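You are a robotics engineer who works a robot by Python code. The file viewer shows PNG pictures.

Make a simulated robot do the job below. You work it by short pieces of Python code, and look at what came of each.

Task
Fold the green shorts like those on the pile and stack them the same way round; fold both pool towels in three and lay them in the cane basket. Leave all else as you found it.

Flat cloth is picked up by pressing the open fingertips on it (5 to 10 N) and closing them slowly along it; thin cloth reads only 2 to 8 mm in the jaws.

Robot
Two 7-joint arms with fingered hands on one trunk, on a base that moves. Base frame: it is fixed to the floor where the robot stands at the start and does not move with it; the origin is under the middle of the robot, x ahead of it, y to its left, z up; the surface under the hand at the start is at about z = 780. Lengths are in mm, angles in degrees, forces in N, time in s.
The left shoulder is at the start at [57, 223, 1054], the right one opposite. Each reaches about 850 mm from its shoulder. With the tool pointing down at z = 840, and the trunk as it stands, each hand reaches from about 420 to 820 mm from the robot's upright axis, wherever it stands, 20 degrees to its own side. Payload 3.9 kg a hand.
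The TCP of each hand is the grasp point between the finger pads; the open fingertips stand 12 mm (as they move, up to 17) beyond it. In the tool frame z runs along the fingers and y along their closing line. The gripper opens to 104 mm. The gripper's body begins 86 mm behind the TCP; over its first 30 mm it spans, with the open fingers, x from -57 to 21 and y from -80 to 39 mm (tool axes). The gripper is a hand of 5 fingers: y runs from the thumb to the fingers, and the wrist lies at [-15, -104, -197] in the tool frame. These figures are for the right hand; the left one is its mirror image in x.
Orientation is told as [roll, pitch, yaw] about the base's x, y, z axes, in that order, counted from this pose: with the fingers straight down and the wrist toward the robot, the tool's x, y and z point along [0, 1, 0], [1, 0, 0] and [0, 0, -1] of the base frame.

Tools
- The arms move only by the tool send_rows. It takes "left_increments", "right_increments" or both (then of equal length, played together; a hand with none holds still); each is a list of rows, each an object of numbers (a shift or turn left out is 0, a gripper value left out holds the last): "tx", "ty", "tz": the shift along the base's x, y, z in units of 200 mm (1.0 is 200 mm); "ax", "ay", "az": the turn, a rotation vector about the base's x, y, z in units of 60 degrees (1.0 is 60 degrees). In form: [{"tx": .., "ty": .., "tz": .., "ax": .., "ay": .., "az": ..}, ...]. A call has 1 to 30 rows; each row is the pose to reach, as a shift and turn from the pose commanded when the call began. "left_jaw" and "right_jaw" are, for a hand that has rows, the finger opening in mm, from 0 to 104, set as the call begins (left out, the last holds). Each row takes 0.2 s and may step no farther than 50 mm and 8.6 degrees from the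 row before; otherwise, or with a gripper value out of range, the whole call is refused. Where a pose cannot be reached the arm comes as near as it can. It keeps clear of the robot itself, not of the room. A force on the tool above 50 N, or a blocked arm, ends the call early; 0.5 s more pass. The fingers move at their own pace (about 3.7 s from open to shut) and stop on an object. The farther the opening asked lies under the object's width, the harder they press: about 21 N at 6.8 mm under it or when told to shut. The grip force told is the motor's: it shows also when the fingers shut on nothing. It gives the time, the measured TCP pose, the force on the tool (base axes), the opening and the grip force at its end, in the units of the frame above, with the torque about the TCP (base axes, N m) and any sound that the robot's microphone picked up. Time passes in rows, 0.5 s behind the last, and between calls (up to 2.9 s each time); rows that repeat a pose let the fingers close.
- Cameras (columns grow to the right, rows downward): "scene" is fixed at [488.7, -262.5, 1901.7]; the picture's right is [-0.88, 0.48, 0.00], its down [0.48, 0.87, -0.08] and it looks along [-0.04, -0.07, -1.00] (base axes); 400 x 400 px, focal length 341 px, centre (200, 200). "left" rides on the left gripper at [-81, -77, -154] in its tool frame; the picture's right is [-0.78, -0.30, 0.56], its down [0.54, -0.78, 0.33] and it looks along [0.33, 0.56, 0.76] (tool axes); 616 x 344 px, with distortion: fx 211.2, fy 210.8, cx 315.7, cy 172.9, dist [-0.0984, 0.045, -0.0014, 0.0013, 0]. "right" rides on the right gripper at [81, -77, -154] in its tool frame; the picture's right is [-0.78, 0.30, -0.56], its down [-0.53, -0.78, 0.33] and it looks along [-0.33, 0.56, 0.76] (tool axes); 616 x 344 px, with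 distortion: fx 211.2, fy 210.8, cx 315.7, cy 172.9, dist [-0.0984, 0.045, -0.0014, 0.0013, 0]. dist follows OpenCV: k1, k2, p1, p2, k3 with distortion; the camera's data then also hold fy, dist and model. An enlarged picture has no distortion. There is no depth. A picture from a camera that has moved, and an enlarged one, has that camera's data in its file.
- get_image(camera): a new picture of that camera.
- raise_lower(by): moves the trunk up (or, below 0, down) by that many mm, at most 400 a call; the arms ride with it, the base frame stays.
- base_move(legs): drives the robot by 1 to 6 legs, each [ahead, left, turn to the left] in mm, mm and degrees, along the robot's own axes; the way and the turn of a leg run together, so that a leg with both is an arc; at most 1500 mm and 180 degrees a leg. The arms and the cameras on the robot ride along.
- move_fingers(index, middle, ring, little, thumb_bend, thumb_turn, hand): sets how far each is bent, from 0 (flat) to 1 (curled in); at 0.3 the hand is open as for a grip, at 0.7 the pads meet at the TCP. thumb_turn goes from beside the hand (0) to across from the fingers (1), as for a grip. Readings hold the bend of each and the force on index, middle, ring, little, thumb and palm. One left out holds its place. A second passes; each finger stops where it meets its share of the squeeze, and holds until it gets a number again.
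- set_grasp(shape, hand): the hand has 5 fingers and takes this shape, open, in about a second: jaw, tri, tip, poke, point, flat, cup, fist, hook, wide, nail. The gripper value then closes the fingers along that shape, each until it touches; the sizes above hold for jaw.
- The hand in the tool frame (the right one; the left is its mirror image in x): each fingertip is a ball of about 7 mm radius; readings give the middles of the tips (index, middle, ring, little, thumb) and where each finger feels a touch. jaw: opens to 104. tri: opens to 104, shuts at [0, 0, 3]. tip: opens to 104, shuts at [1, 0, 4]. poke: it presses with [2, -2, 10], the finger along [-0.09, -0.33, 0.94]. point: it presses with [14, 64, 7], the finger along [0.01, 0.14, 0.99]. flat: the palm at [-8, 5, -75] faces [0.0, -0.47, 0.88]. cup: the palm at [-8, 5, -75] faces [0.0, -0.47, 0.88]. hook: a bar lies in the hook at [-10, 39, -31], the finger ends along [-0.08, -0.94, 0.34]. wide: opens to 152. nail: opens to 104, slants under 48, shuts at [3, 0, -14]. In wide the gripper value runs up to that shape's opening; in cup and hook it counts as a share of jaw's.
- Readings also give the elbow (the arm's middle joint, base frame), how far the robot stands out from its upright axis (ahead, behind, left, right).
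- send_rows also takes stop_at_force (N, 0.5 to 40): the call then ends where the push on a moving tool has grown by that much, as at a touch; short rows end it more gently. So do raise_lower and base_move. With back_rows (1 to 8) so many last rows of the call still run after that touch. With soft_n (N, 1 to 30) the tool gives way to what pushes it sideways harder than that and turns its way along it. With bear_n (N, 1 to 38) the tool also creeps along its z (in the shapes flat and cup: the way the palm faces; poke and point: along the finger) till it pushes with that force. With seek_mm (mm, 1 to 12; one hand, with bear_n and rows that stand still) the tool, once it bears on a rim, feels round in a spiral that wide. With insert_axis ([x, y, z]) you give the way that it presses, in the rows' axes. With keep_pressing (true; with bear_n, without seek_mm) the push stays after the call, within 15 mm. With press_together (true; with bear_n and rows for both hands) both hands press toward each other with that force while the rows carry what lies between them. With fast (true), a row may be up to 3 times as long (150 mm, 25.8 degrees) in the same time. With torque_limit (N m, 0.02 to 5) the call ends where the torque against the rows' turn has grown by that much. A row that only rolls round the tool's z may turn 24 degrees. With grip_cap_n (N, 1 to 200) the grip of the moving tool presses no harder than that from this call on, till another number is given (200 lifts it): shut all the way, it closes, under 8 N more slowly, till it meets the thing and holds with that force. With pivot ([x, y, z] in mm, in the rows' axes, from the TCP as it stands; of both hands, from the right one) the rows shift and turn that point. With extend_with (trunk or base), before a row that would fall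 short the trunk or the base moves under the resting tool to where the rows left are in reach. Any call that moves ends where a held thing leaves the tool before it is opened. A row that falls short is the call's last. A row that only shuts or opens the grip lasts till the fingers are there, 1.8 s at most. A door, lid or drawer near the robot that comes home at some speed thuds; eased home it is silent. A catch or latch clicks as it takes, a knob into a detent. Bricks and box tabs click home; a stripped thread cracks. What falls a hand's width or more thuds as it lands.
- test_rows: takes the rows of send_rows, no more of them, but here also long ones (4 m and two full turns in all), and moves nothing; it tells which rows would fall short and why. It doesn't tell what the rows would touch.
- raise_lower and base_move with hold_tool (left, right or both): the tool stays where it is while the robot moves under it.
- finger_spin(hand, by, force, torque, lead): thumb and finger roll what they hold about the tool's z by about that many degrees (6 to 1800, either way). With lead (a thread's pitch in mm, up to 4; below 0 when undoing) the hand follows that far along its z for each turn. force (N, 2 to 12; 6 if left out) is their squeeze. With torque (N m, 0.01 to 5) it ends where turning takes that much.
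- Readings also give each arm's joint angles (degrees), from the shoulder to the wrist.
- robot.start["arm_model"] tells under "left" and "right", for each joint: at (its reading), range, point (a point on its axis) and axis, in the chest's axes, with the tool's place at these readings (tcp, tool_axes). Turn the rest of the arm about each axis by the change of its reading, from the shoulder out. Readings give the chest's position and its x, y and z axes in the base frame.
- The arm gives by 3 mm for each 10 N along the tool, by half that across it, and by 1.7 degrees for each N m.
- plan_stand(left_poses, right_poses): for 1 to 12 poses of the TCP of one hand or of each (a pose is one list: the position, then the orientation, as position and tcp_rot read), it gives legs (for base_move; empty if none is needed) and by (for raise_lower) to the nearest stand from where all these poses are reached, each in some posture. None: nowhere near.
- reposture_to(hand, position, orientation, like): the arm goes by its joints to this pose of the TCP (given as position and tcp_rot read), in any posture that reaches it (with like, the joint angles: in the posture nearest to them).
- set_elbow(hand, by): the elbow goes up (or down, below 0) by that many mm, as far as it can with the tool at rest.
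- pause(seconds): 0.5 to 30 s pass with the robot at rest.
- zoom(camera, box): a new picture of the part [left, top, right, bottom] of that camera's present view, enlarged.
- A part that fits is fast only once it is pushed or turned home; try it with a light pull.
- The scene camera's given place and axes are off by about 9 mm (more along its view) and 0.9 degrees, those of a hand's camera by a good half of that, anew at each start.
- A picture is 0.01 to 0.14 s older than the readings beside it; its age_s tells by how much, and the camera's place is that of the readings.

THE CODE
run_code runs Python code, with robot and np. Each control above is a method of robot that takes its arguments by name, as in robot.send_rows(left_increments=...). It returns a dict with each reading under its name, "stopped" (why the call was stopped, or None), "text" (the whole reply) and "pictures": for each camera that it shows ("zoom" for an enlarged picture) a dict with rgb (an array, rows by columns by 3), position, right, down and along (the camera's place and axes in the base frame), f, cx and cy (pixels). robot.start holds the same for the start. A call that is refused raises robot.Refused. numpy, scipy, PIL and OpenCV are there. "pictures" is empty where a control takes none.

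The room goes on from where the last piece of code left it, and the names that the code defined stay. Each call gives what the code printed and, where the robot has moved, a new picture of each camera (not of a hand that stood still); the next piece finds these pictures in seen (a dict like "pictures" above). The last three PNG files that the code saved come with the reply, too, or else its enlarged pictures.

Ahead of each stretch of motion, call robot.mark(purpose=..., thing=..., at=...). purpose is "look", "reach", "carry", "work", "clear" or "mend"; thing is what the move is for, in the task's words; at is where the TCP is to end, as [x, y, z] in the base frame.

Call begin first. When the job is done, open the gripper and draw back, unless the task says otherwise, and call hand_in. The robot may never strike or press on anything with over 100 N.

Request:
begin()

```text
The code runs in /workdir/runs/start0.
time: 0.0
left_position: [528.2, 120.5, 937.8]
left_tcp_rot: [0.0, 0.1, 0.0]
left_wrist_force: [0.0, 0.0, 0.0]
left_wrist_torque: [0.0, 0.0, 0.0]
left_opening: 103.6
left_finger_force: 0.1
left_shape: jaw
left_bend: [0.3, 0.3, 0.3, 0.3, 0.3, 0.97]
left_finger forces: [0.1, 0.0, 0.0, 0.1, 0.0, 0.0]
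left_fingertips: [[-6.1, 58.0, 2.9], [10.9, 59.6, 4.7], [28.1, 61.0, -0.3], [42.8, 56.2, -18.9], [0.6, -59.2, 2.5]]
left_joint angles: [93.7, 37.0, -67.2, 112.3, 57.3, -96.9, 66.4]
left_elbow: [329.0, 405.0, 1034.0]
right_position: [455.4, -216.0, 894.3]
right_tcp_rot: [0.0, 0.1, 0.0]
right_wrist_force: [0.0, 0.0, 0.0]
right_wrist_torque: [0.0, 0.0, 0.0]
right_opening: 103.6
right_finger_force: 0.1
right_shape: jaw
right_bend: [0.3, 0.3, 0.3, 0.3, 0.3, 0.97]
right_finger forces: [0.0, 0.0, 0.0, 0.0, 0.0, 0.1]
right_fingertips: [[6.5, 57.5, 3.4], [-11.3, 58.6, 3.9], [-27.4, 58.6, 0.2], [-42.7, 57.1, -18.5], [0.0, -58.9, 1.7]]
right_joint angles: [64.2, 51.2, -39.2, 131.7, -128.0, 103.0, -123.4]
right_elbow: [242.0, -470.0, 942.0]
trunk travel left (down, up): [-178.0, 214.0]
robot x, y, heading: [1.7, -1.6, -0.1]
stands out: [600.0, 420.0, 480.0, 550.0]
chest position: [19.2, -0.5, 1059.5]
chest axes: [[0.9864, 0.0001, -0.1647], [0.0, 1.0, 0.0005], [0.1647, -0.0004, 0.9864]]
at 0 s; pictures: scene, right, left
```

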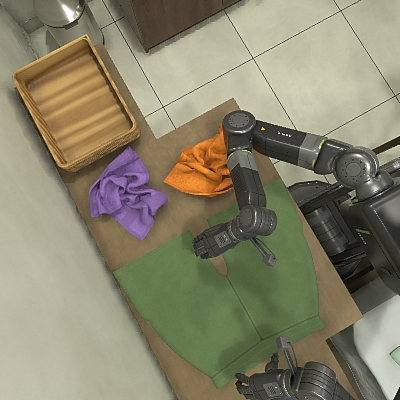

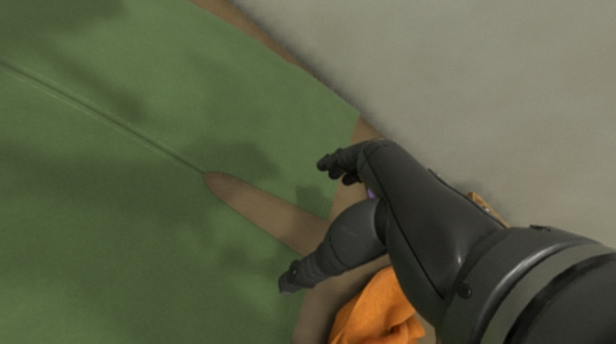

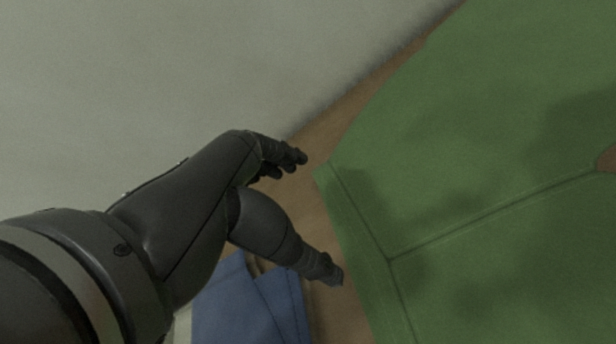

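```python
import numpy as np, cv2
from PIL import Image
print(robot.start.keys())
for k,v in robot.start['pictures'].items():
    print(k,{a:(b if a!='rgb' else b.shape) for a,b in v.items()})
print(robot.start['arm_model'])
z=robot.zoom(camera='scene',box=[0,0,400,400])
print(z['text'])
im=z['pictures']['zoom']; print({a:(b if a!='rgb' else b.shape) for a,b in im.items()})
```

```text
dict_keys(['stopped', 'text', 'time', 'left_position', 'left_tcp_rot', 'left_wrist_force', 'left_wrist_torque', 'left_opening', 'left_finger_force', 'left_shape', 'left_bend', 'left_finger forces', 'left_fingertips', 'left_joint angles', 'left_elbow', 'right_position', 'right_tcp_rot', 'right_wrist_force', 'right_wrist_torque', 'right_opening', 'right_finger_force', 'right_shape', 'right_bend', 'right_finger forces', 'right_fingertips', 'right_joint angles', 'right_elbow', 'trunk travel left (down, up)', 'robot x, y, heading', 'stands out', 'chest position', 'chest axes', 'pictures', 'arm_model'])
scene {'position': array([ 488.7, -262.5, 1901.7]), 'right': array([-0.8778,  0.479 ,  0.    ]), 'down': array([ 0.4774,  0.8747, -0.0839]), 'along': array([-0.0402, -0.0736, -0.9965]), 'f': 341.3, 'cx': 200.0, 'cy': 200.0, 'age_s': 0.04, 'rgb': (400, 400, 3)}
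right {'position': array([ 378. , -135.9, 1048.4]), 'right': array([ 0.2973, -0.7755,  0.5569]), 'down': array([-0.7772, -0.5355, -0.3307]), 'along': array([ 0.5547, -0.3345, -0.7619]), 'f': 211.2, 'cx': 315.7, 'cy': 172.9, 'fy': 210.8, 'dist': array([-0.0984,  0.045 , -0.0014,  0.0013,  0.    ]), 'model': 'radial', 'age_s': 0.019, 'rgb': (344, 616, 3)}
left {'position': array([ 453.2,   39.2, 1091.8]), 'right': array([-0.2971, -0.776 , -0.5563]), 'down': array([-0.7779,  0.5345, -0.3301]), 'along': array([ 0.5536,  0.3348, -0.7626]), 'f': 211.2, 'cx': 315.7, 'cy': 172.9, 'fy': 210.8, 'dist': array([-0.0984,  0.045 , -0.0014,  0.0013,  0.    ]), 'model': 'radial', 'age_s': 0.021, 'rgb': (344, 616, 3)}
{'left': {'at': [93.67, 36.99, -67.22, 112.28, 57.35, -96.94, 66.36], 'range': [[-66.0, 170.0], [-23.0, 147.0], [-147.0, 147.0], [2.0, 144.0], [-164.0, 164.0], [-115.0, 115.0], [-172.0, 172.0]], 'point': [[37.9, 154.0, 0.3], [37.9, 223.5, 0.3], [116.3, 282.7, 5.4], [309.6, 405.9, 25.9], [346.4, 323.4, 66.0], [384.7, 136.4, 142.5], [424.5, 136.4, 104.6]], 'axis': [[-0.0001, -1.0, 0.0004], [-0.0659, 0.0005, 0.9978], [-0.7971, -0.6016, -0.0524], [0.2931, -0.3097, -0.9045], [-0.1863, 0.9095, -0.3717], [-0.6314, -0.4007, -0.6639], [-0.7247, 0.0003, 0.6891]], 'slides': [False, False, False, False, False, False, False], 'tcp': [520.1, 121.4, -34.9], 'tool_axes': [[0.0004, 1.0, 0.0], [0.9864, -0.0004, 0.1641], [0.1641, 0.0, -0.9864]]}, 'right': {'at': [64.2, 51.15, -39.22, 131.68, -128.04, 102.98, -123.36], 'range': [[-66.0, 170.0], [-23.0, 147.0], [-147.0, 147.0], [2.0, 144.0], [-164.0, 164.0], [-115.0, 115.0], [-172.0, 172.0]], 'point': [[37.9, -153.1, 0.5], [37.9, -222.6, 0.5], [93.4, -299.1, -26.2], [238.6, -469.8, -78.8], [277.4, -397.4, -23.9], [319.9, -229.9, 87.6], [359.8,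 -230.0, 49.7]], 'axis': [[-0.0001, -1.0, 0.0004], [-0.4336, -0.0004, -0.9011], [0.5652, -0.779, -0.2716], [-0.2695, -0.4856, 0.8316], [0.2064, 0.8144, 0.5424], [-0.5746, 0.5496, -0.6064], [0.7253, -0.0012, -0.6884]], 'slides': [False, False, False, False, False, False, False], 'tcp': [455.4, -215.2, -89.7], 'tool_axes': [[0.0006, 1.0, -0.0011], [0.9863, -0.0004, 0.165], [0.165, -0.0011, -0.9863]]}}
1.00 times; it has an f, cx and cy of its own
{'position': array([ 488.7, -262.5, 1901.7]), 'right': array([-0.8778,  0.479 ,  0.    ]), 'down': array([ 0.4774,  0.8747, -0.0839]), 'along': array([-0.0402, -0.0736, -0.9965]), 'f': 341.3, 'cx': 200.0, 'cy': 200.0, 'age_s': 0.04, 'rgb': (400, 400, 3)}
at 0 s; pictures: 002_zoom.png
```

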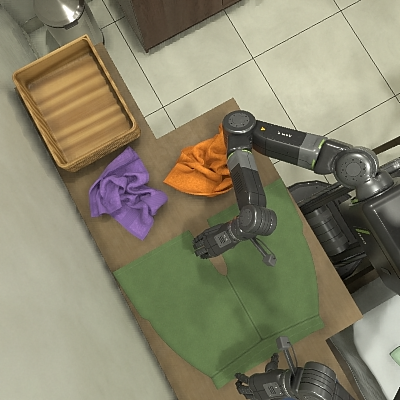

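```python
def proj(cam,P):
    P=np.asarray(P,float)
    d=P-np.array(cam['position'])
    x=d@np.array(cam['right']); y=d@np.array(cam['down']); zz=d@np.array(cam['along'])
    zs=np.where(zz>1e-3,zz,1e-3)
    a=x/zs;b=y/zs
    ok=zz>1
    if 'dist' in cam and cam['dist'] is not None and np.any(cam['dist']):
        k1,k2,p1,p2,k3=cam['dist']; r2=a*a+b*b
        ok=ok&(r2<4.0)
        s=1+k1*r2+k2*r2*r2+k3*r2**3
        a,b=a*s+2*p1*a*b+p2*(r2+2*a*a), b*s+p1*(r2+2*b*b)+2*p2*a*b
    u=cam['f']*a+cam['cx']; v=cam.get('fy',cam['f'])*b+cam['cy']
    return np.where(ok,u,-1e4),np.where(ok,v,-1e4)
def ray(cam,u,v):
    a=(u-cam['cx'])/cam['f']; b=(v-cam['cy'])/cam.get('fy',cam['f'])
    if 'dist' in cam and cam['dist'] is not None and np.any(cam['dist']):
        K=np.eye(3); p=cv2.undistortPointsIter(np.array([[[a,b]]],float),K,np.array(cam['dist'],float),None,None,(3,100,1e-9))[0,0]
        a,b=p
    d=a*np.array(cam['right'])+b*np.array(cam['down'])+np.array(cam['along'])
    return d/np.linalg.norm(d)
def back(cam,u,v,z=780):
    d=ray(cam,u,v); p=np.array(cam['position']); return p+d*(z-p[2])/d[2]
def ortho(cams,xr,yr,z=780,s=1.0,grid=100,name=None):
    # picture: up = +x, left = +y
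    if isinstance(cams,dict): cams=[cams]
    W=int((yr[1]-yr[0])*s);H=int((xr[1]-xr[0])*s)
    ys=yr[1]-(np.arange(W)+.5)/s; xs=xr[1]-(np.arange(H)+.5)/s
    X,Y=np.meshgrid(xs,ys,indexing='ij'); P=np.stack([X,Y,np.full_like(X,z)],-1)
    out=np.zeros((H,W,3),np.uint8)
    for c in cams:
        u,v=proj(c,P); h,w=c['rgb'].shape[:2]
        m=(u>=0)&(v>=0)&(u<=w)&(v<=h)
        r=cv2.remap(np.ascontiguousarray(c['rgb']),(u-.5).astype(np.float32),(v-.5).astype(np.float32),cv2.INTER_CUBIC,borderMode=cv2.BORDER_REPLICATE)
        out[m]=r[m]
    if grid:
        ov=out.copy()
        for x in range(int(np.ceil(xr[0]/grid)*grid),int(xr[1])+1,grid):
            r=int((xr[1]-x)*s); cv2.line(ov,(0,r),(W,r),(255,255,255),1)
        for y in range(int(np.ceil(yr[0]/grid)*grid),int(yr[1])+1,grid):
            c=int((yr[1]-y)*s); cv2.line(ov,(c,0),(c,H),(255,255,255),1)
        out=cv2.addWeighted(ov,.25,out,.75,0)
        for x in range(int(np.ceil(xr[0]/grid)*grid),int(xr[1])+1,grid):
            r=int((xr[1]-x)*s); cv2.putText(out,str(x),(2,r-2),0,.4,(255,255,0),1)
        for y in range(int(np.ceil(yr[0]/grid)*grid),int(yr[1])+1,grid):
            c=int((yr[1]-y)*s); cv2.putText(out,str(y),(c+2,12),0,.4,(0,255,255),1)
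    if name: Image.fromarray(out).save(name)
    return out
def tiles(n=3,box=(0,0,400,400)):
    out=[]
    w=(box[2]-box[0])/n;h=(box[3]-box[1])/n
    for i in range(n):
        for j in range(n):
            b=[int(box[0]+i*w),int(box[1]+j*h),int(np.ceil(box[0]+(i+1)*w)),int(np.ceil(box[1]+(j+1)*h))]
            out.append(robot.zoom(camera='scene',box=b)['pictures']['zoom'])
    return out
T0=tiles(3)
print(T0[0]['rgb'].shape)
ortho(T0,(0,1000),(-1200,500),s=0.9,name='o.png')
for k in ['left','right']:
    zz=robot.zoom(camera=k,box=[0,0,616,344])['pictures']['zoom']; print(zz['rgb'].shape,zz['f'])
S=robot.start['pictures']
ortho(S['left'],(100,900),(-300,800),s=1,name='ol.png')
ortho(S['right'],(100,900),(-700,400),s=1,name='or.png');
```

```text
(400, 400, 3)
(346, 616, 3) 202.1
(346, 616, 3) 202.1
at 0 s; pictures: o.png, ol.png, or.png
```

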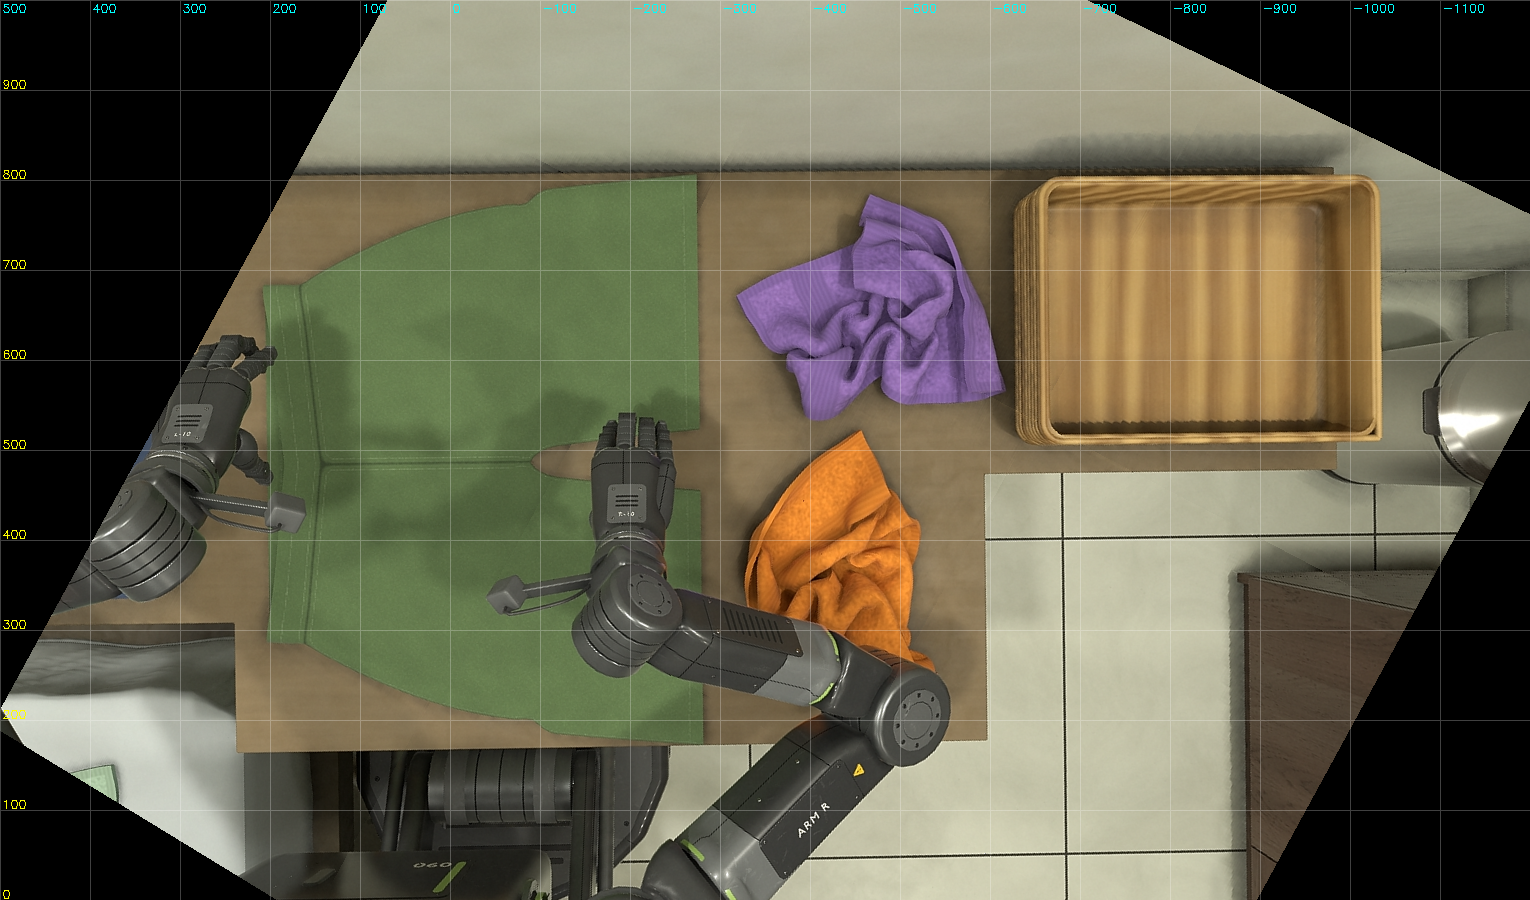

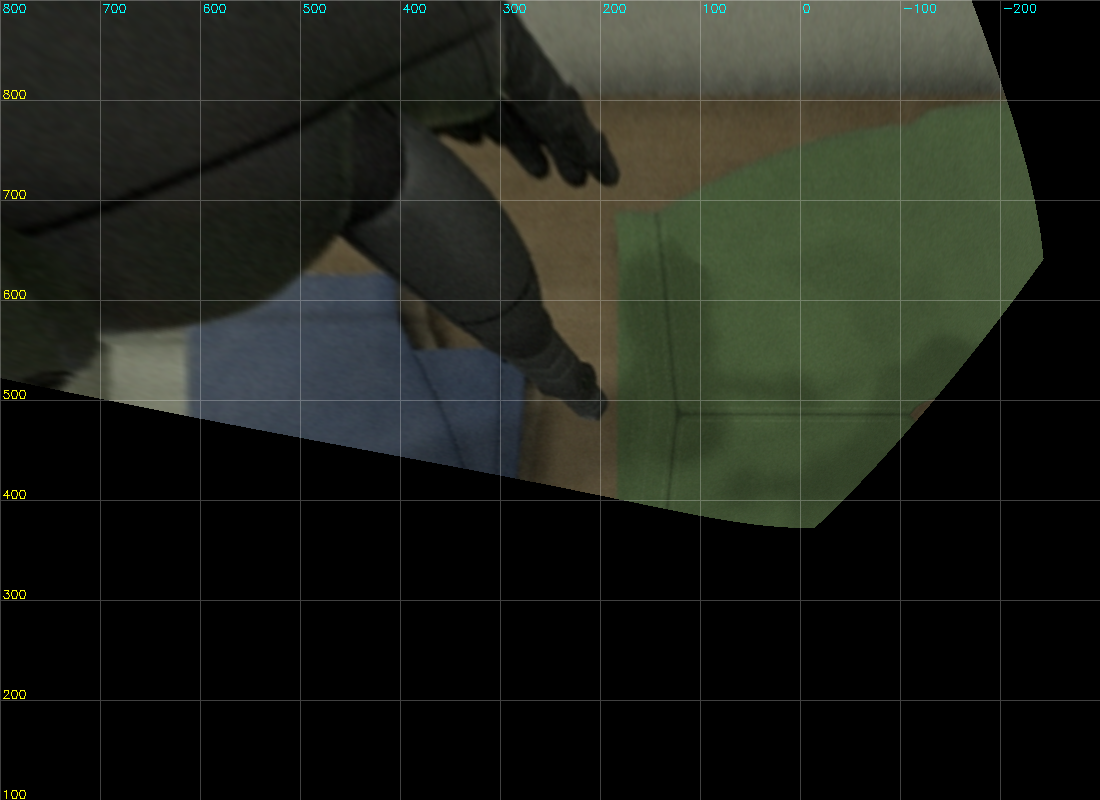

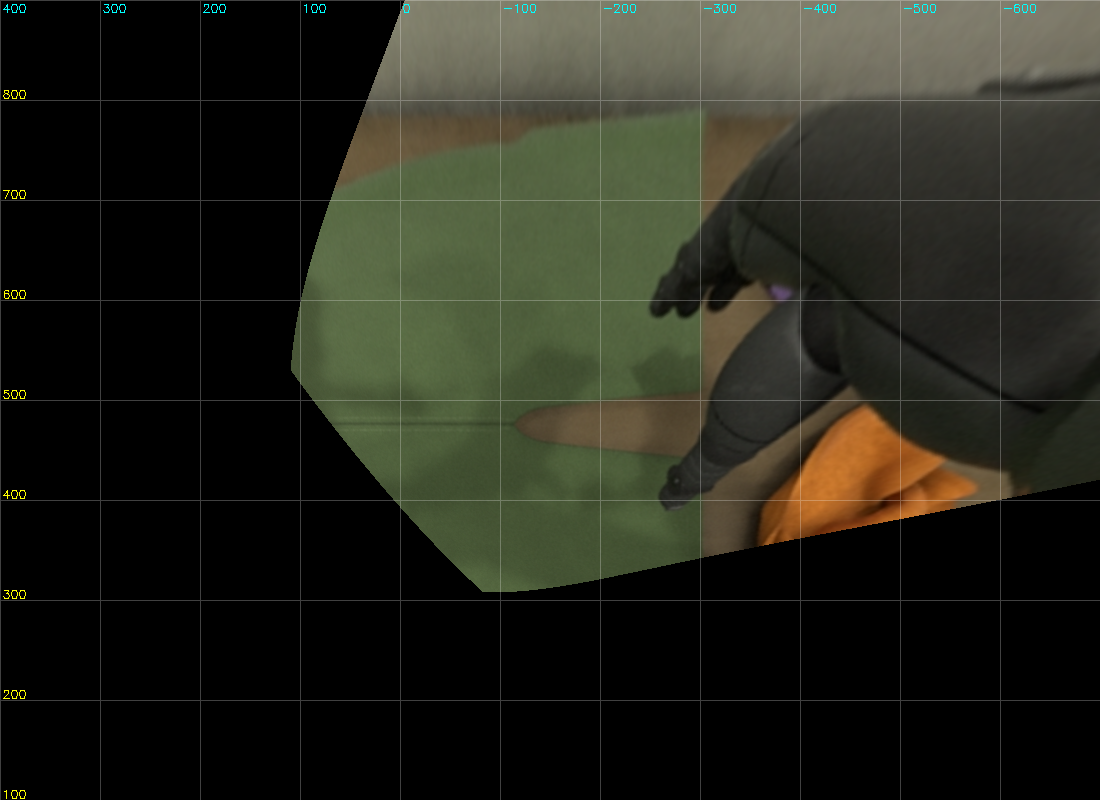

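```python
a=robot.zoom(camera='left',box=[130,200,386,344])['pictures']['zoom']
b=robot.zoom(camera='scene',box=[280,280,400,400])['pictures']['zoom']
c=robot.zoom(camera='scene',box=[80,130,180,250])['pictures']['zoom']
```

```text
at 0 s; pictures: 014_zoom.png, 015_zoom.png, 016_zoom.png
```

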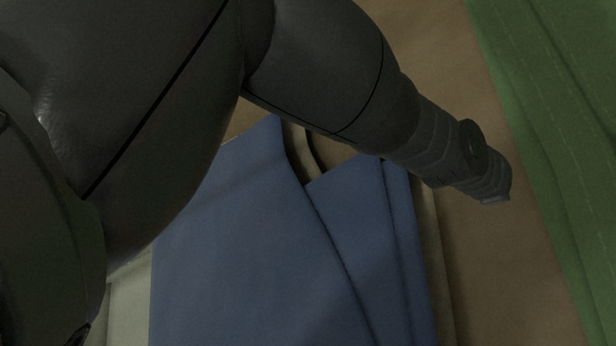

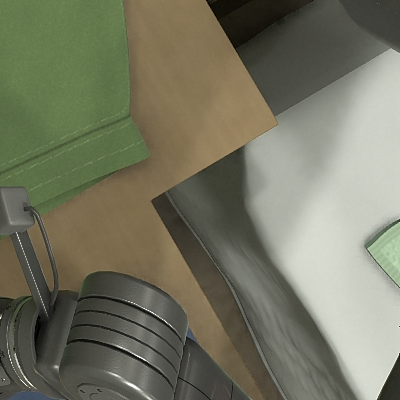

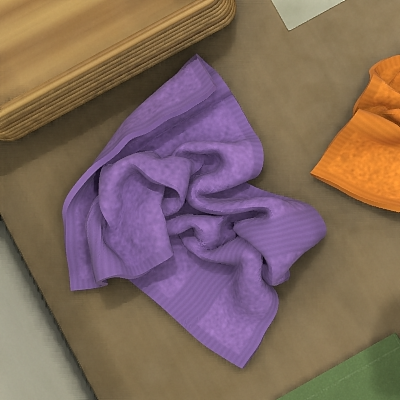

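```python
from scipy.spatial.transform import Rotation as Rot, Slerp
R0=np.array([[0,1,0],[1,0,0],[0,0,-1]],float).T
def RR(rpy): return Rot.from_euler('xyz',rpy,degrees=True)
last=dict(robot.start)
def upd(r):
    global last
    for k,v in r.items():
        if k not in('pictures',): last[k]=v
    return r
def pose(h): return np.array(last[h+'_position'],float),np.array(last[h+'_tcp_rot'],float)
def brief(r,hands=('left','right')):
    print('t',r.get('time'),'stopped:',r.get('stopped'))
    for h in hands:
        if h+'_position' in r:
            print(' ',h,r[h+'_position'],r[h+'_tcp_rot'],'F',r[h+'_wrist_force'],'open',r[h+'_opening'],'grip',r[h+'_finger_force'],'ff',r.get(h+'_finger forces'),'elb',r.get(h+'_elbow'))
    ex=[l for l in r['text'].split('\n') if not l.startswith(('left_','right_','time','trunk travel','stands out','chest','robot x'))]
    print('  ',' | '.join(ex))
def dense(p0,r0,wps,smooth=0):
    # polyline through waypoints (pos,rpy), densely sampled
    P=[np.array(p0,float)];Q=[RR(r0)]
    for p,r in wps:
        P.append(np.array(p,float));Q.append(RR(r) if r is not None else Q[-1])
    return P,Q
def seglen(P,Q,step,astep):
    return np.array([max(np.linalg.norm(P[i+1]-P[i])/step,np.degrees((Q[i+1]*Q[i].inv()).magnitude())/astep,1e-3) for i in range(len(P)-1)])
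def mkrows(paths,step=40,astep=7.5,ease=True,n=None,hold=0):
    # paths: {hand:[(pos,rpy),...]} same number of waypoints for both hands
    D={h:dense(*pose(h),w) for h,w in paths.items()}
    L=np.max([seglen(*D[h],step,astep) for h in D],axis=0)
    cum=np.concatenate([[0],np.cumsum(L)]);tot=cum[-1]
    if ease and tot>2:
        N=int(np.ceil(tot+1)) if n is None else n
        w=np.ones(N);w[0]=.5;w[-1]=.5
    else:
        N=max(1,int(np.ceil(tot))) if n is None else n
        w=np.ones(N)
    ts=np.cumsum(w)/w.sum()*tot
    out={}
    for h,(P,Q) in D.items():
        rows=[]
        for t in ts:
            i=min(np.searchsorted(cum,t,side='right')-1,len(L)-1);f=min((t-cum[i])/L[i],1)
            p=P[i]+(P[i+1]-P[i])*f
            q=Rot.from_rotvec((Q[i+1]*Q[i].inv()).as_rotvec()*f)*Q[i]
            d=(p-P[0])/200;a=np.degrees((q*Q[0].inv()).as_rotvec())/60
            rows.append(dict(tx=float(d[0]),ty=float(d[1]),tz=float(d[2]),ax=float(a[0]),ay=float(a[1]),az=float(a[2])))
        rows+= [dict(rows[-1]) for _ in range(hold)]
        out[h+'_increments']=rows
    return out
def go(left=None,right=None,step=40,astep=7.5,ease=True,n=None,hold=0,test=False,quiet=False,**kw):
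    paths={h:w for h,w in(('left',left),('right',right)) if w is not None}
    rows=mkrows(paths,step,astep,ease,n,hold)
    if test:
        r=robot.test_rows(**rows);print(r['text']);return r
    r=upd(robot.send_rows(**rows,**kw))
    if not quiet: brief(r,tuple(paths))
    return r
go(left=[((430,520,1050),(20,0,0))],test=True);
go(left=[((430,560,1030),(10,0,10))],test=True);
```

```text
every row is in reach
left fingertips at the last pose, as now bent (base frame): [[487.0, 516.0, 1046.0], [488.0, 532.0, 1051.0], [489.0, 547.0, 1061.0], [486.0, 554.0, 1084.0], [370.0, 521.0, 1049.0]]
every row is in reach
left fingertips at the last pose, as now bent (base frame): [[487.0, 565.0, 1027.0], [485.0, 582.0, 1029.0], [483.0, 598.0, 1036.0], [478.0, 609.0, 1057.0], [371.0, 551.0, 1029.0]]
at 0 s; pictures: scene
```

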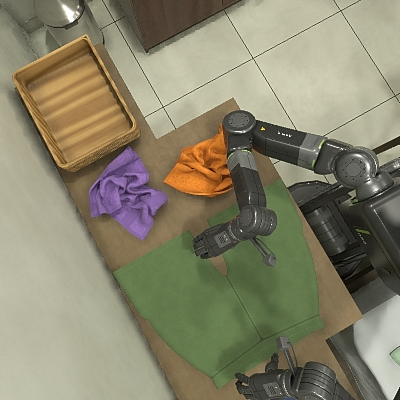

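```python
robot.mark(purpose='look',thing='pile of folded shorts',at=[440,480,1040])
r=go(left=[((440,480,1040),(20,0,0))])
L1=robot.get_image(camera='left')['pictures']['left']
ortho(L1,(200,850),(100,900),z=800,s=1.4,name='ol.png');
```

```text
t 3.3 stopped: None
  left [439.3, 480.7, 1040.6] [20.0, 0.1, 0.2] F [-0.5, -0.1, 0.5] open 103.6 grip 0.1 ff [0.0, 0.1, 0.0, 0.1, 0.0, 0.1] elb [112.0, 546.0, 1065.0]
   left joints allow a turn about the tool's z of: [120.0, -40.0]
at 3 s; pictures: scene, left, ol.png
```

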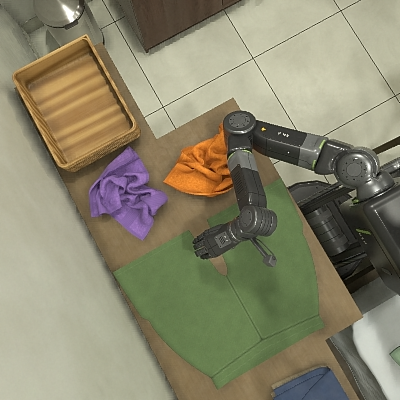

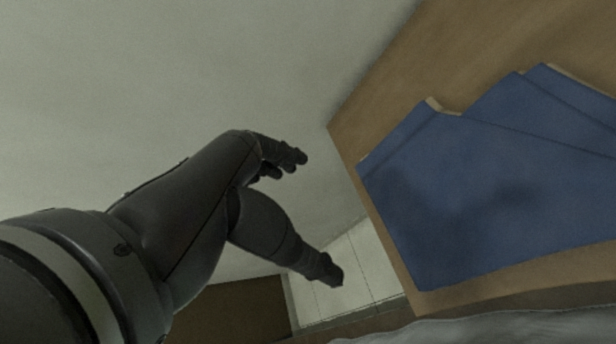

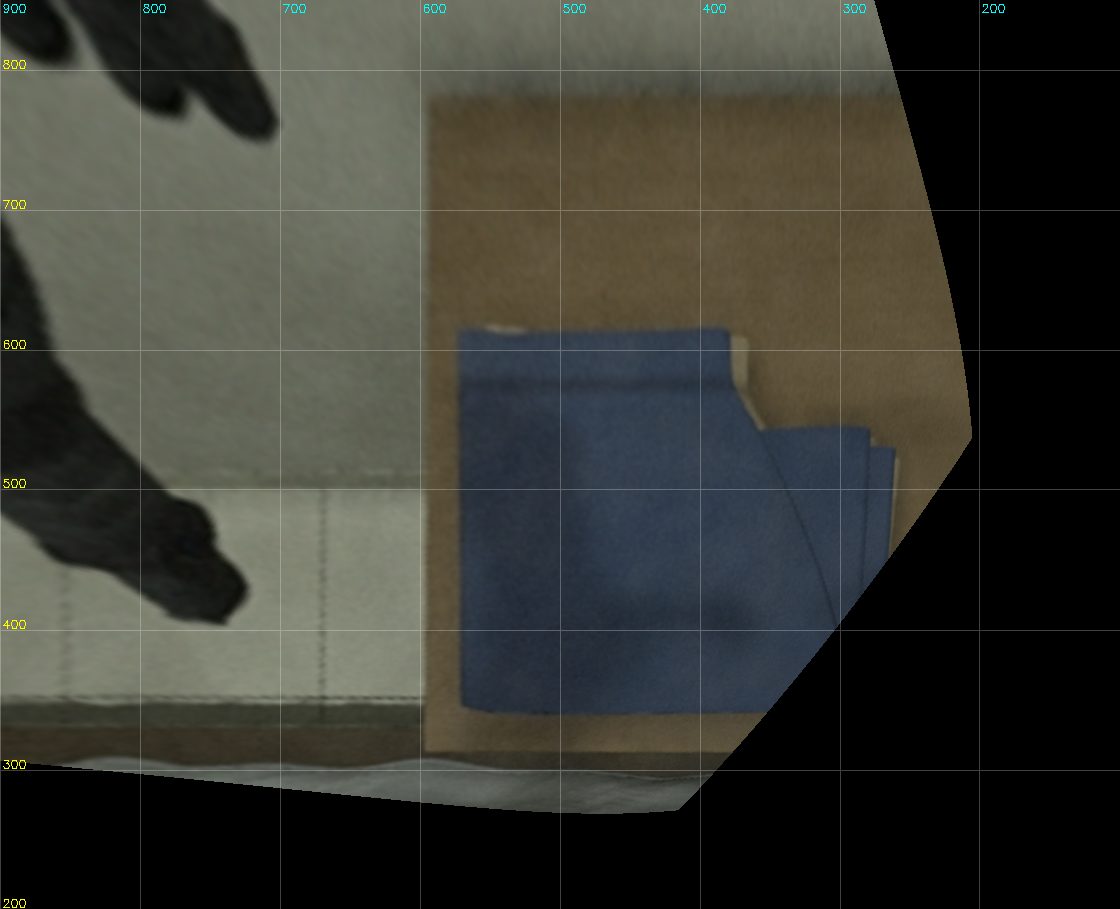

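```python
def bright(im,g=1.6,name=None,sc=1):
    a=np.clip((im/255.)**0.8*g*255,0,255).astype(np.uint8)
    if sc!=1:a=cv2.resize(a,None,fx=sc,fy=sc,interpolation=cv2.INTER_CUBIC)
    if name:Image.fromarray(a).save(name)
    return a
ZL=[robot.zoom(camera='left',box=b)['pictures']['zoom'] for b in ([330,40,480,124],[466,40,616,124],[330,110,480,194],[466,110,616,194],[330,180,480,264],[466,180,616,264],[380,240,530,324])]
o=ortho([L1]+ZL,(290,680),(210,630),z=800,s=2.5,grid=50)
bright(o,1.7,'p1.png')
zs=robot.zoom(camera='scene',box=[255,330,360,400])['pictures']['zoom']
bright(zs['rgb'],1.3,'p2.png',2.5)
zz=robot.zoom(camera='left',box=[400,40,616,160])['pictures']['zoom']
bright(zz['rgb'],1.8,'p3.png',2);
```

```text
at 3 s; pictures: p1.png, p2.png, p3.png
```

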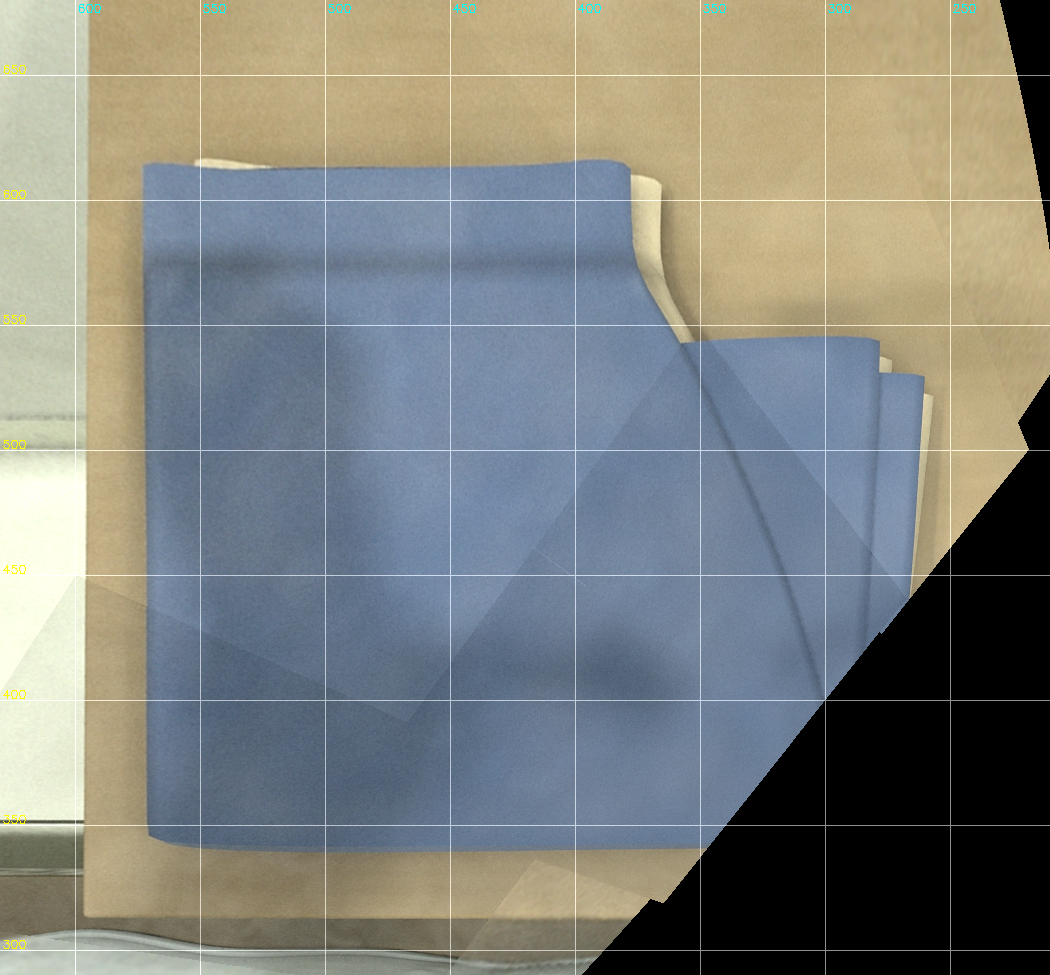

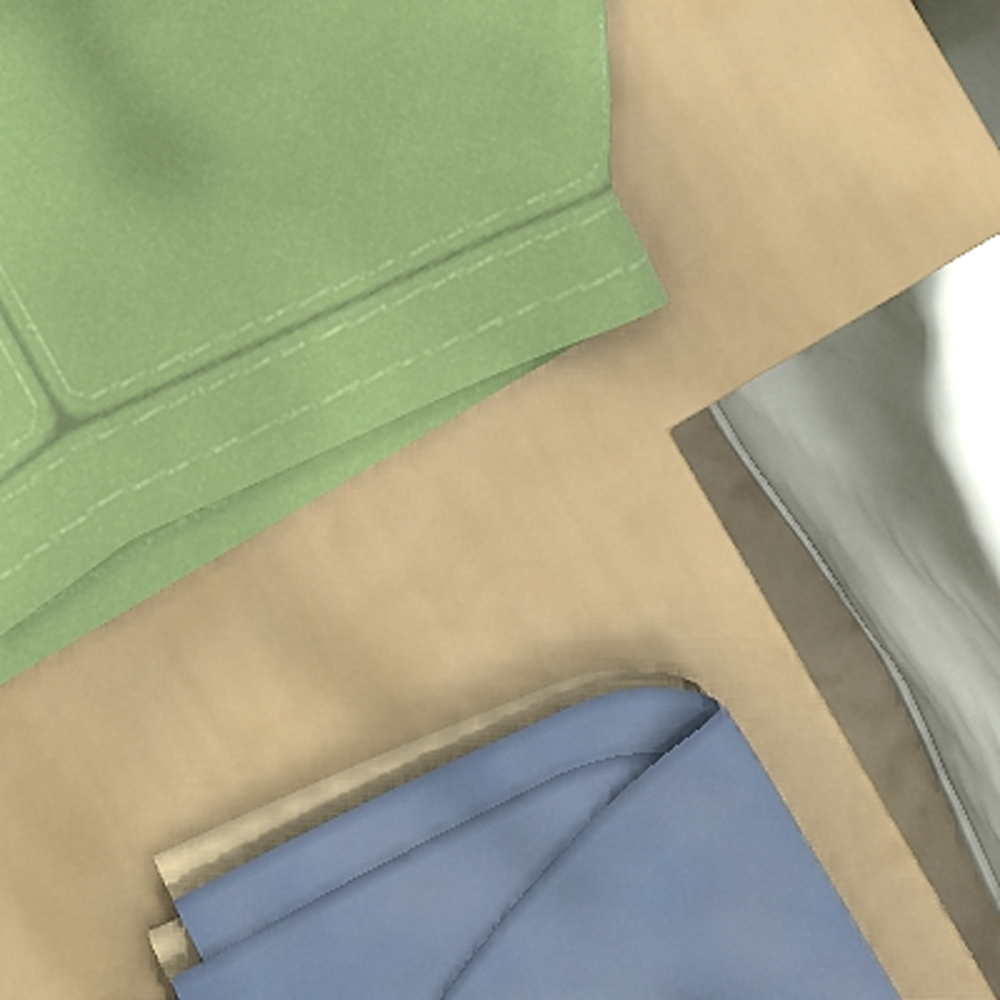

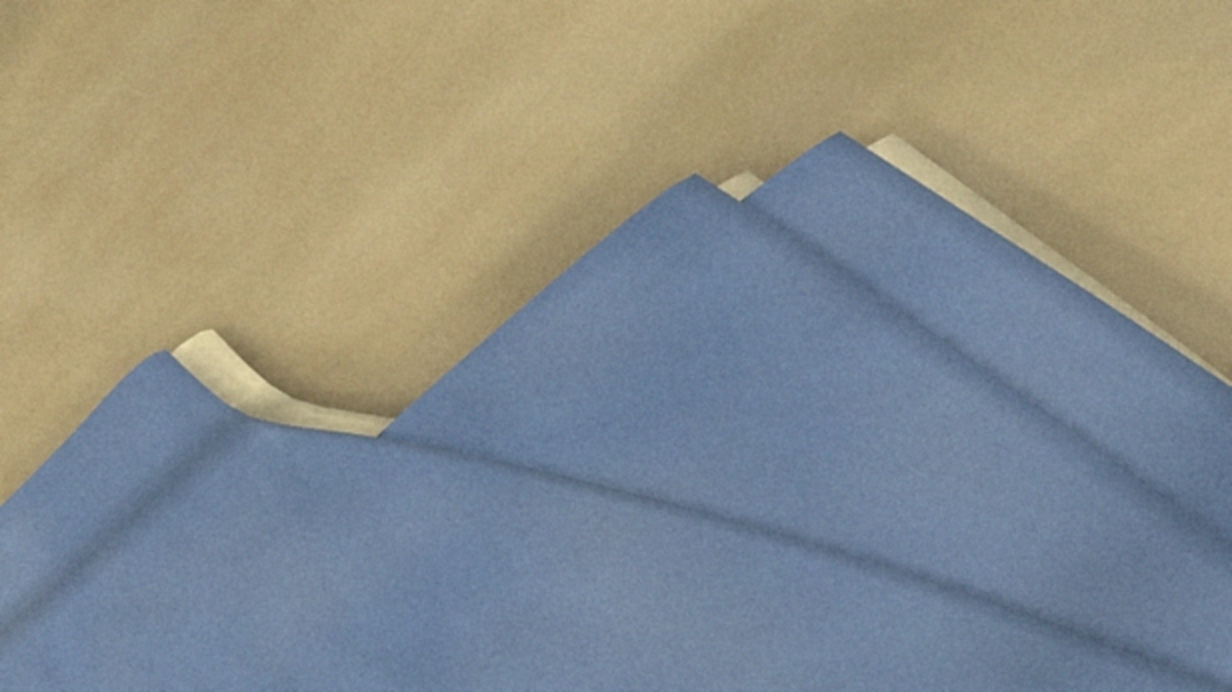

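```python
def tips(h,rd=None):
    rd=rd or last
    p=np.array(rd[h+'_position']);R=RR(rd[h+'_tcp_rot']).as_matrix()@R0
    return p+np.array(rd[h+'_fingertips'])@R.T
def draw(cam,pts,sc=1,g=1.3):
    im=bright(cam['rgb'],g,sc=sc).copy()
    for P in pts:
        u,v=proj(cam,P); d=np.linalg.norm(np.array(P)-cam['position'])
        cv2.circle(im,(int(u*sc),int(v*sc)),max(2,int(7*cam['f']/d*sc)),(255,0,0),1)
    return im
ims=[]
for c in T0:
    u,v=proj(c,tips('left',robot.start))
    if ((u>0)&(u<400)&(v>0)&(v<400)).any(): ims.append(draw(c,tips('left',robot.start),2))
Image.fromarray(np.hstack(ims)).save('a.png')
zl=robot.zoom(camera='left',box=[180,120,460,300])['pictures']['zoom']
zr=robot.zoom(camera='right',box=[160,120,440,300])['pictures']['zoom']
Image.fromarray(np.vstack([draw(zl,tips('left'),1.5,1.8),draw(zr,tips('right'),1.5,1.8)])).save('b.png')
zs=robot.zoom(camera='scene',box=[180,200,280,300])['pictures']['zoom']
Image.fromarray(draw(zs,tips('right'),2)).save('c.png')
```

```text
at 3 s; pictures: a.png, b.png, c.png
```

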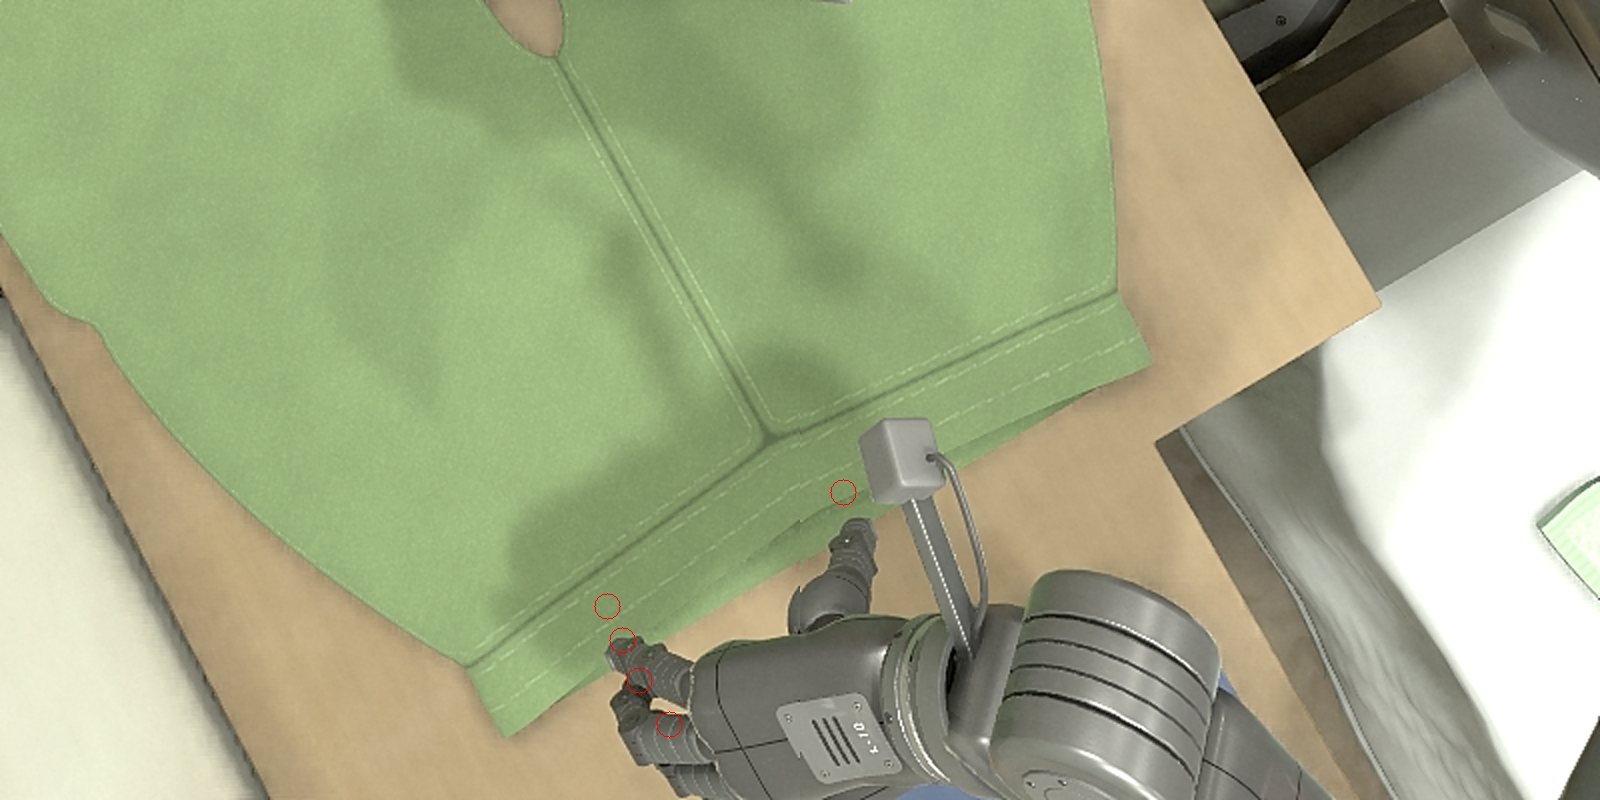

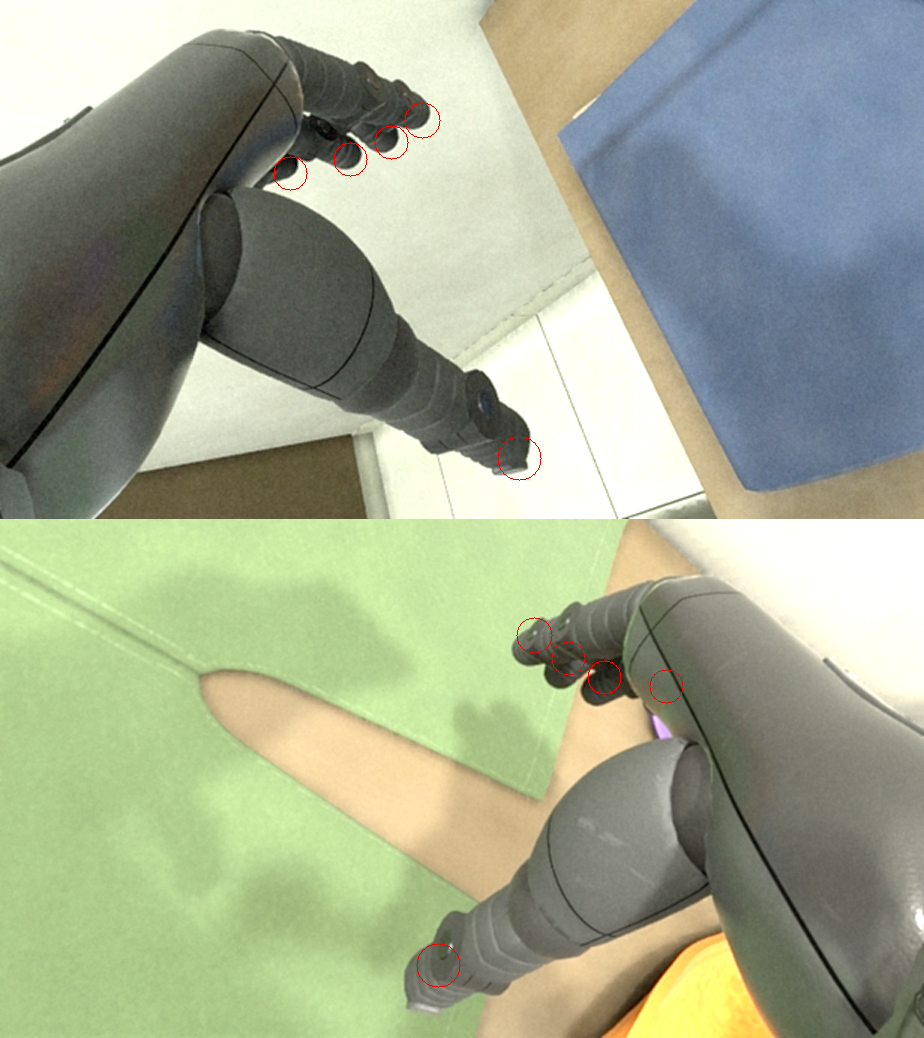

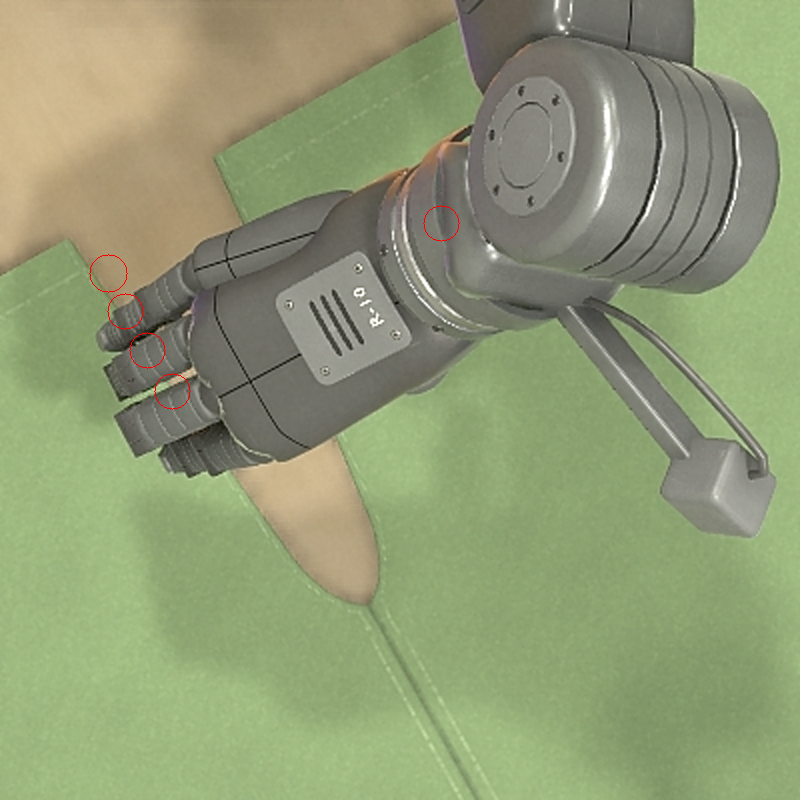

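```python
from scipy.optimize import least_squares
def corr(cam,x):
    A=np.array([cam['right'],cam['down'],cam['along']],float).T
    A2=A@Rot.from_rotvec(np.radians(x[3:6])).as_matrix()
    c=dict(cam);c['position']=np.array(cam['position'])+A@x[:3]
    c['right'],c['down'],c['along']=A2.T
    return c
SC=S['scene']
def pix(cam,P): u,v=proj(cam,P);return np.array([float(u),float(v)])
obs=[] # (camname,cam,uv,point id or xyz,sigma px)
def add(name,cam,xy,z,pid,sig): obs.append((name,cam,pix(cam,[xy[0],xy[1],z]),pid,sig))
for pid,s,l,rr in [(0,(485.6,143.3),(487,121),None),(1,(487.8,-90),(487,-112),(476,-115)),(2,(682,207.8),(688,184),None),(3,(804.4,-273),None,(790,-305)),(4,(523,-277.8),None,(507,-302)),(5,(773.3,-85.6),(778,-112),(759,-113))]:
    add('scene',SC,s,780,pid,.5)
    if l:add('left',S['left'],l,780,pid,1)
    if rr:add('right',S['right'],rr,780,pid,1)
tl=tips('left',robot.start)
tl_c=[c for c in T0 if ((proj(c,tl)[0]>0)&(proj(c,tl)[0]<400)&(proj(c,tl)[1]>0)&(proj(c,tl)[1]<400)).any()]
obs.append(('scene',tl_c[0],np.array([622,652])/2,tl[0],2))
obs.append(('scene',tl_c[1],np.array([57,533])/2,tl[4],2))
tr=tips('right')
obs.append(('scene',zs,np.array([176,457])/2,tr[0],3));obs.append(('scene',zs,np.array([112,337])/2,tr[3],3))
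tl1=tips('left')
for i,uv in enumerate([(417,114),(385,137),(347,154),(284,164),(512,455)]): obs.append(('left',zl,np.array(uv)/1.5,tl1[i],3))
for i,uv in [(0,(528,128)),(1,(562,152)),(2,(598,169)),(4,(427,463))]: obs.append(('right',zr,np.array(uv)/1.5,tr[i],3))
P0=np.array([(485,121),(483,-113),(686,184),(795,-300),(512,-302),(770,-112)],float)
def res(x):
    C={'scene':x[:6],'left':x[6:12],'right':x[12:18]};pts=x[18:].reshape(-1,2);o=[]
    for n,c,uv,pid,sg in obs:
        P=np.r_[pts[pid],783] if isinstance(pid,int) else pid
        o+=list((pix(corr(c,C[n]),P)-uv)/sg)
    o+=list(x[:6]/[6,6,10,.6,.6,.6])+list(x[6:12]/[3,3,5,.4,.4,.4])+list(x[12:18]/[3,3,5,.4,.4,.4])
    return np.array(o)
sol=least_squares(res,np.r_[np.zeros(18),P0.ravel()])
np.set_printoptions(precision=1,suppress=True,linewidth=160)
print(sol.x[:18].reshape(3,6));print(sol.x[18:].reshape(-1,2));print(res(sol.x))
CC={'scene':sol.x[:6],'left':sol.x[6:12],'right':sol.x[12:18]}
def fix(c,n): return corr(c,CC[n])
def tri(obs_):
    A=np.zeros((3,3));b=np.zeros(3)
    for c,uv in obs_:
        d=ray(c,*uv);M=np.eye(3)-np.outer(d,d);A+=M;b+=M@np.array(c['position'])
    return np.linalg.solve(A,b)
# pile points
for a0,a1 in [((625,402),(615,378)),((551,385),(543,358))]:
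    print(tri([(fix(S['left'],'left'),pix(S['left'],[*a0,780])),(fix(L1,'left'),pix(L1,[*a1,800]))]))
def scene_map(xr=(100,850),yr=(-700,450),s=1.3,n=3,name='o.png',z=783,box=(0,0,400,400),grid=100):
    T=[fix(c,'scene') for c in tiles(n,box)]
    ortho(T,xr,yr,z=z,s=s,name=name,grid=grid);return T
T1=scene_map()
```

```text
[[ 2.6 -5.6 -7.2  1.  -0.2  0.9]
 [ 0.5  0.8 -1.8 -0.4  0.5  0.2]
 [ 2.8 -3.6 -0.5  0.3 -0.1  0.1]]
[[ 481.6  119.2]
 [ 481.1 -112.7]
 [ 678.5  180.1]
 [ 795.  -301.2]
 [ 512.3 -300.9]
 [ 766.1 -111.7]]
[-0.3 -0.3 -0.3  0.3 -0.6  0.1  0.4  0.1 -0.5 -0.8 -0.4 -0.1 -0.1  0.5 -0.2 -0.4 -0.8 -0.2  0.2 -0.1  0.2 -0.2  0.1  0.5  0.3  0.3  0.4  0.2  0.4  0.1  0.3
  0.5  0.7 -0.7  0.4 -0.  -0.3  0.2 -0.   0.1 -0.6 -0.   0.2  1.   0.  -1.7 -0.   0.2  0.1  0.   0.1  0.4  0.7  0.   0.4 -0.9 -0.7  1.7 -0.3  1.5  0.2  0.3
 -0.4 -0.9  1.3  0.5  0.9 -1.2 -0.1  0.8 -0.3  0.2]
[609.4 376.5 798. ]
[537.8 356.6 801.8]
at 3 s; pictures: o.png
```

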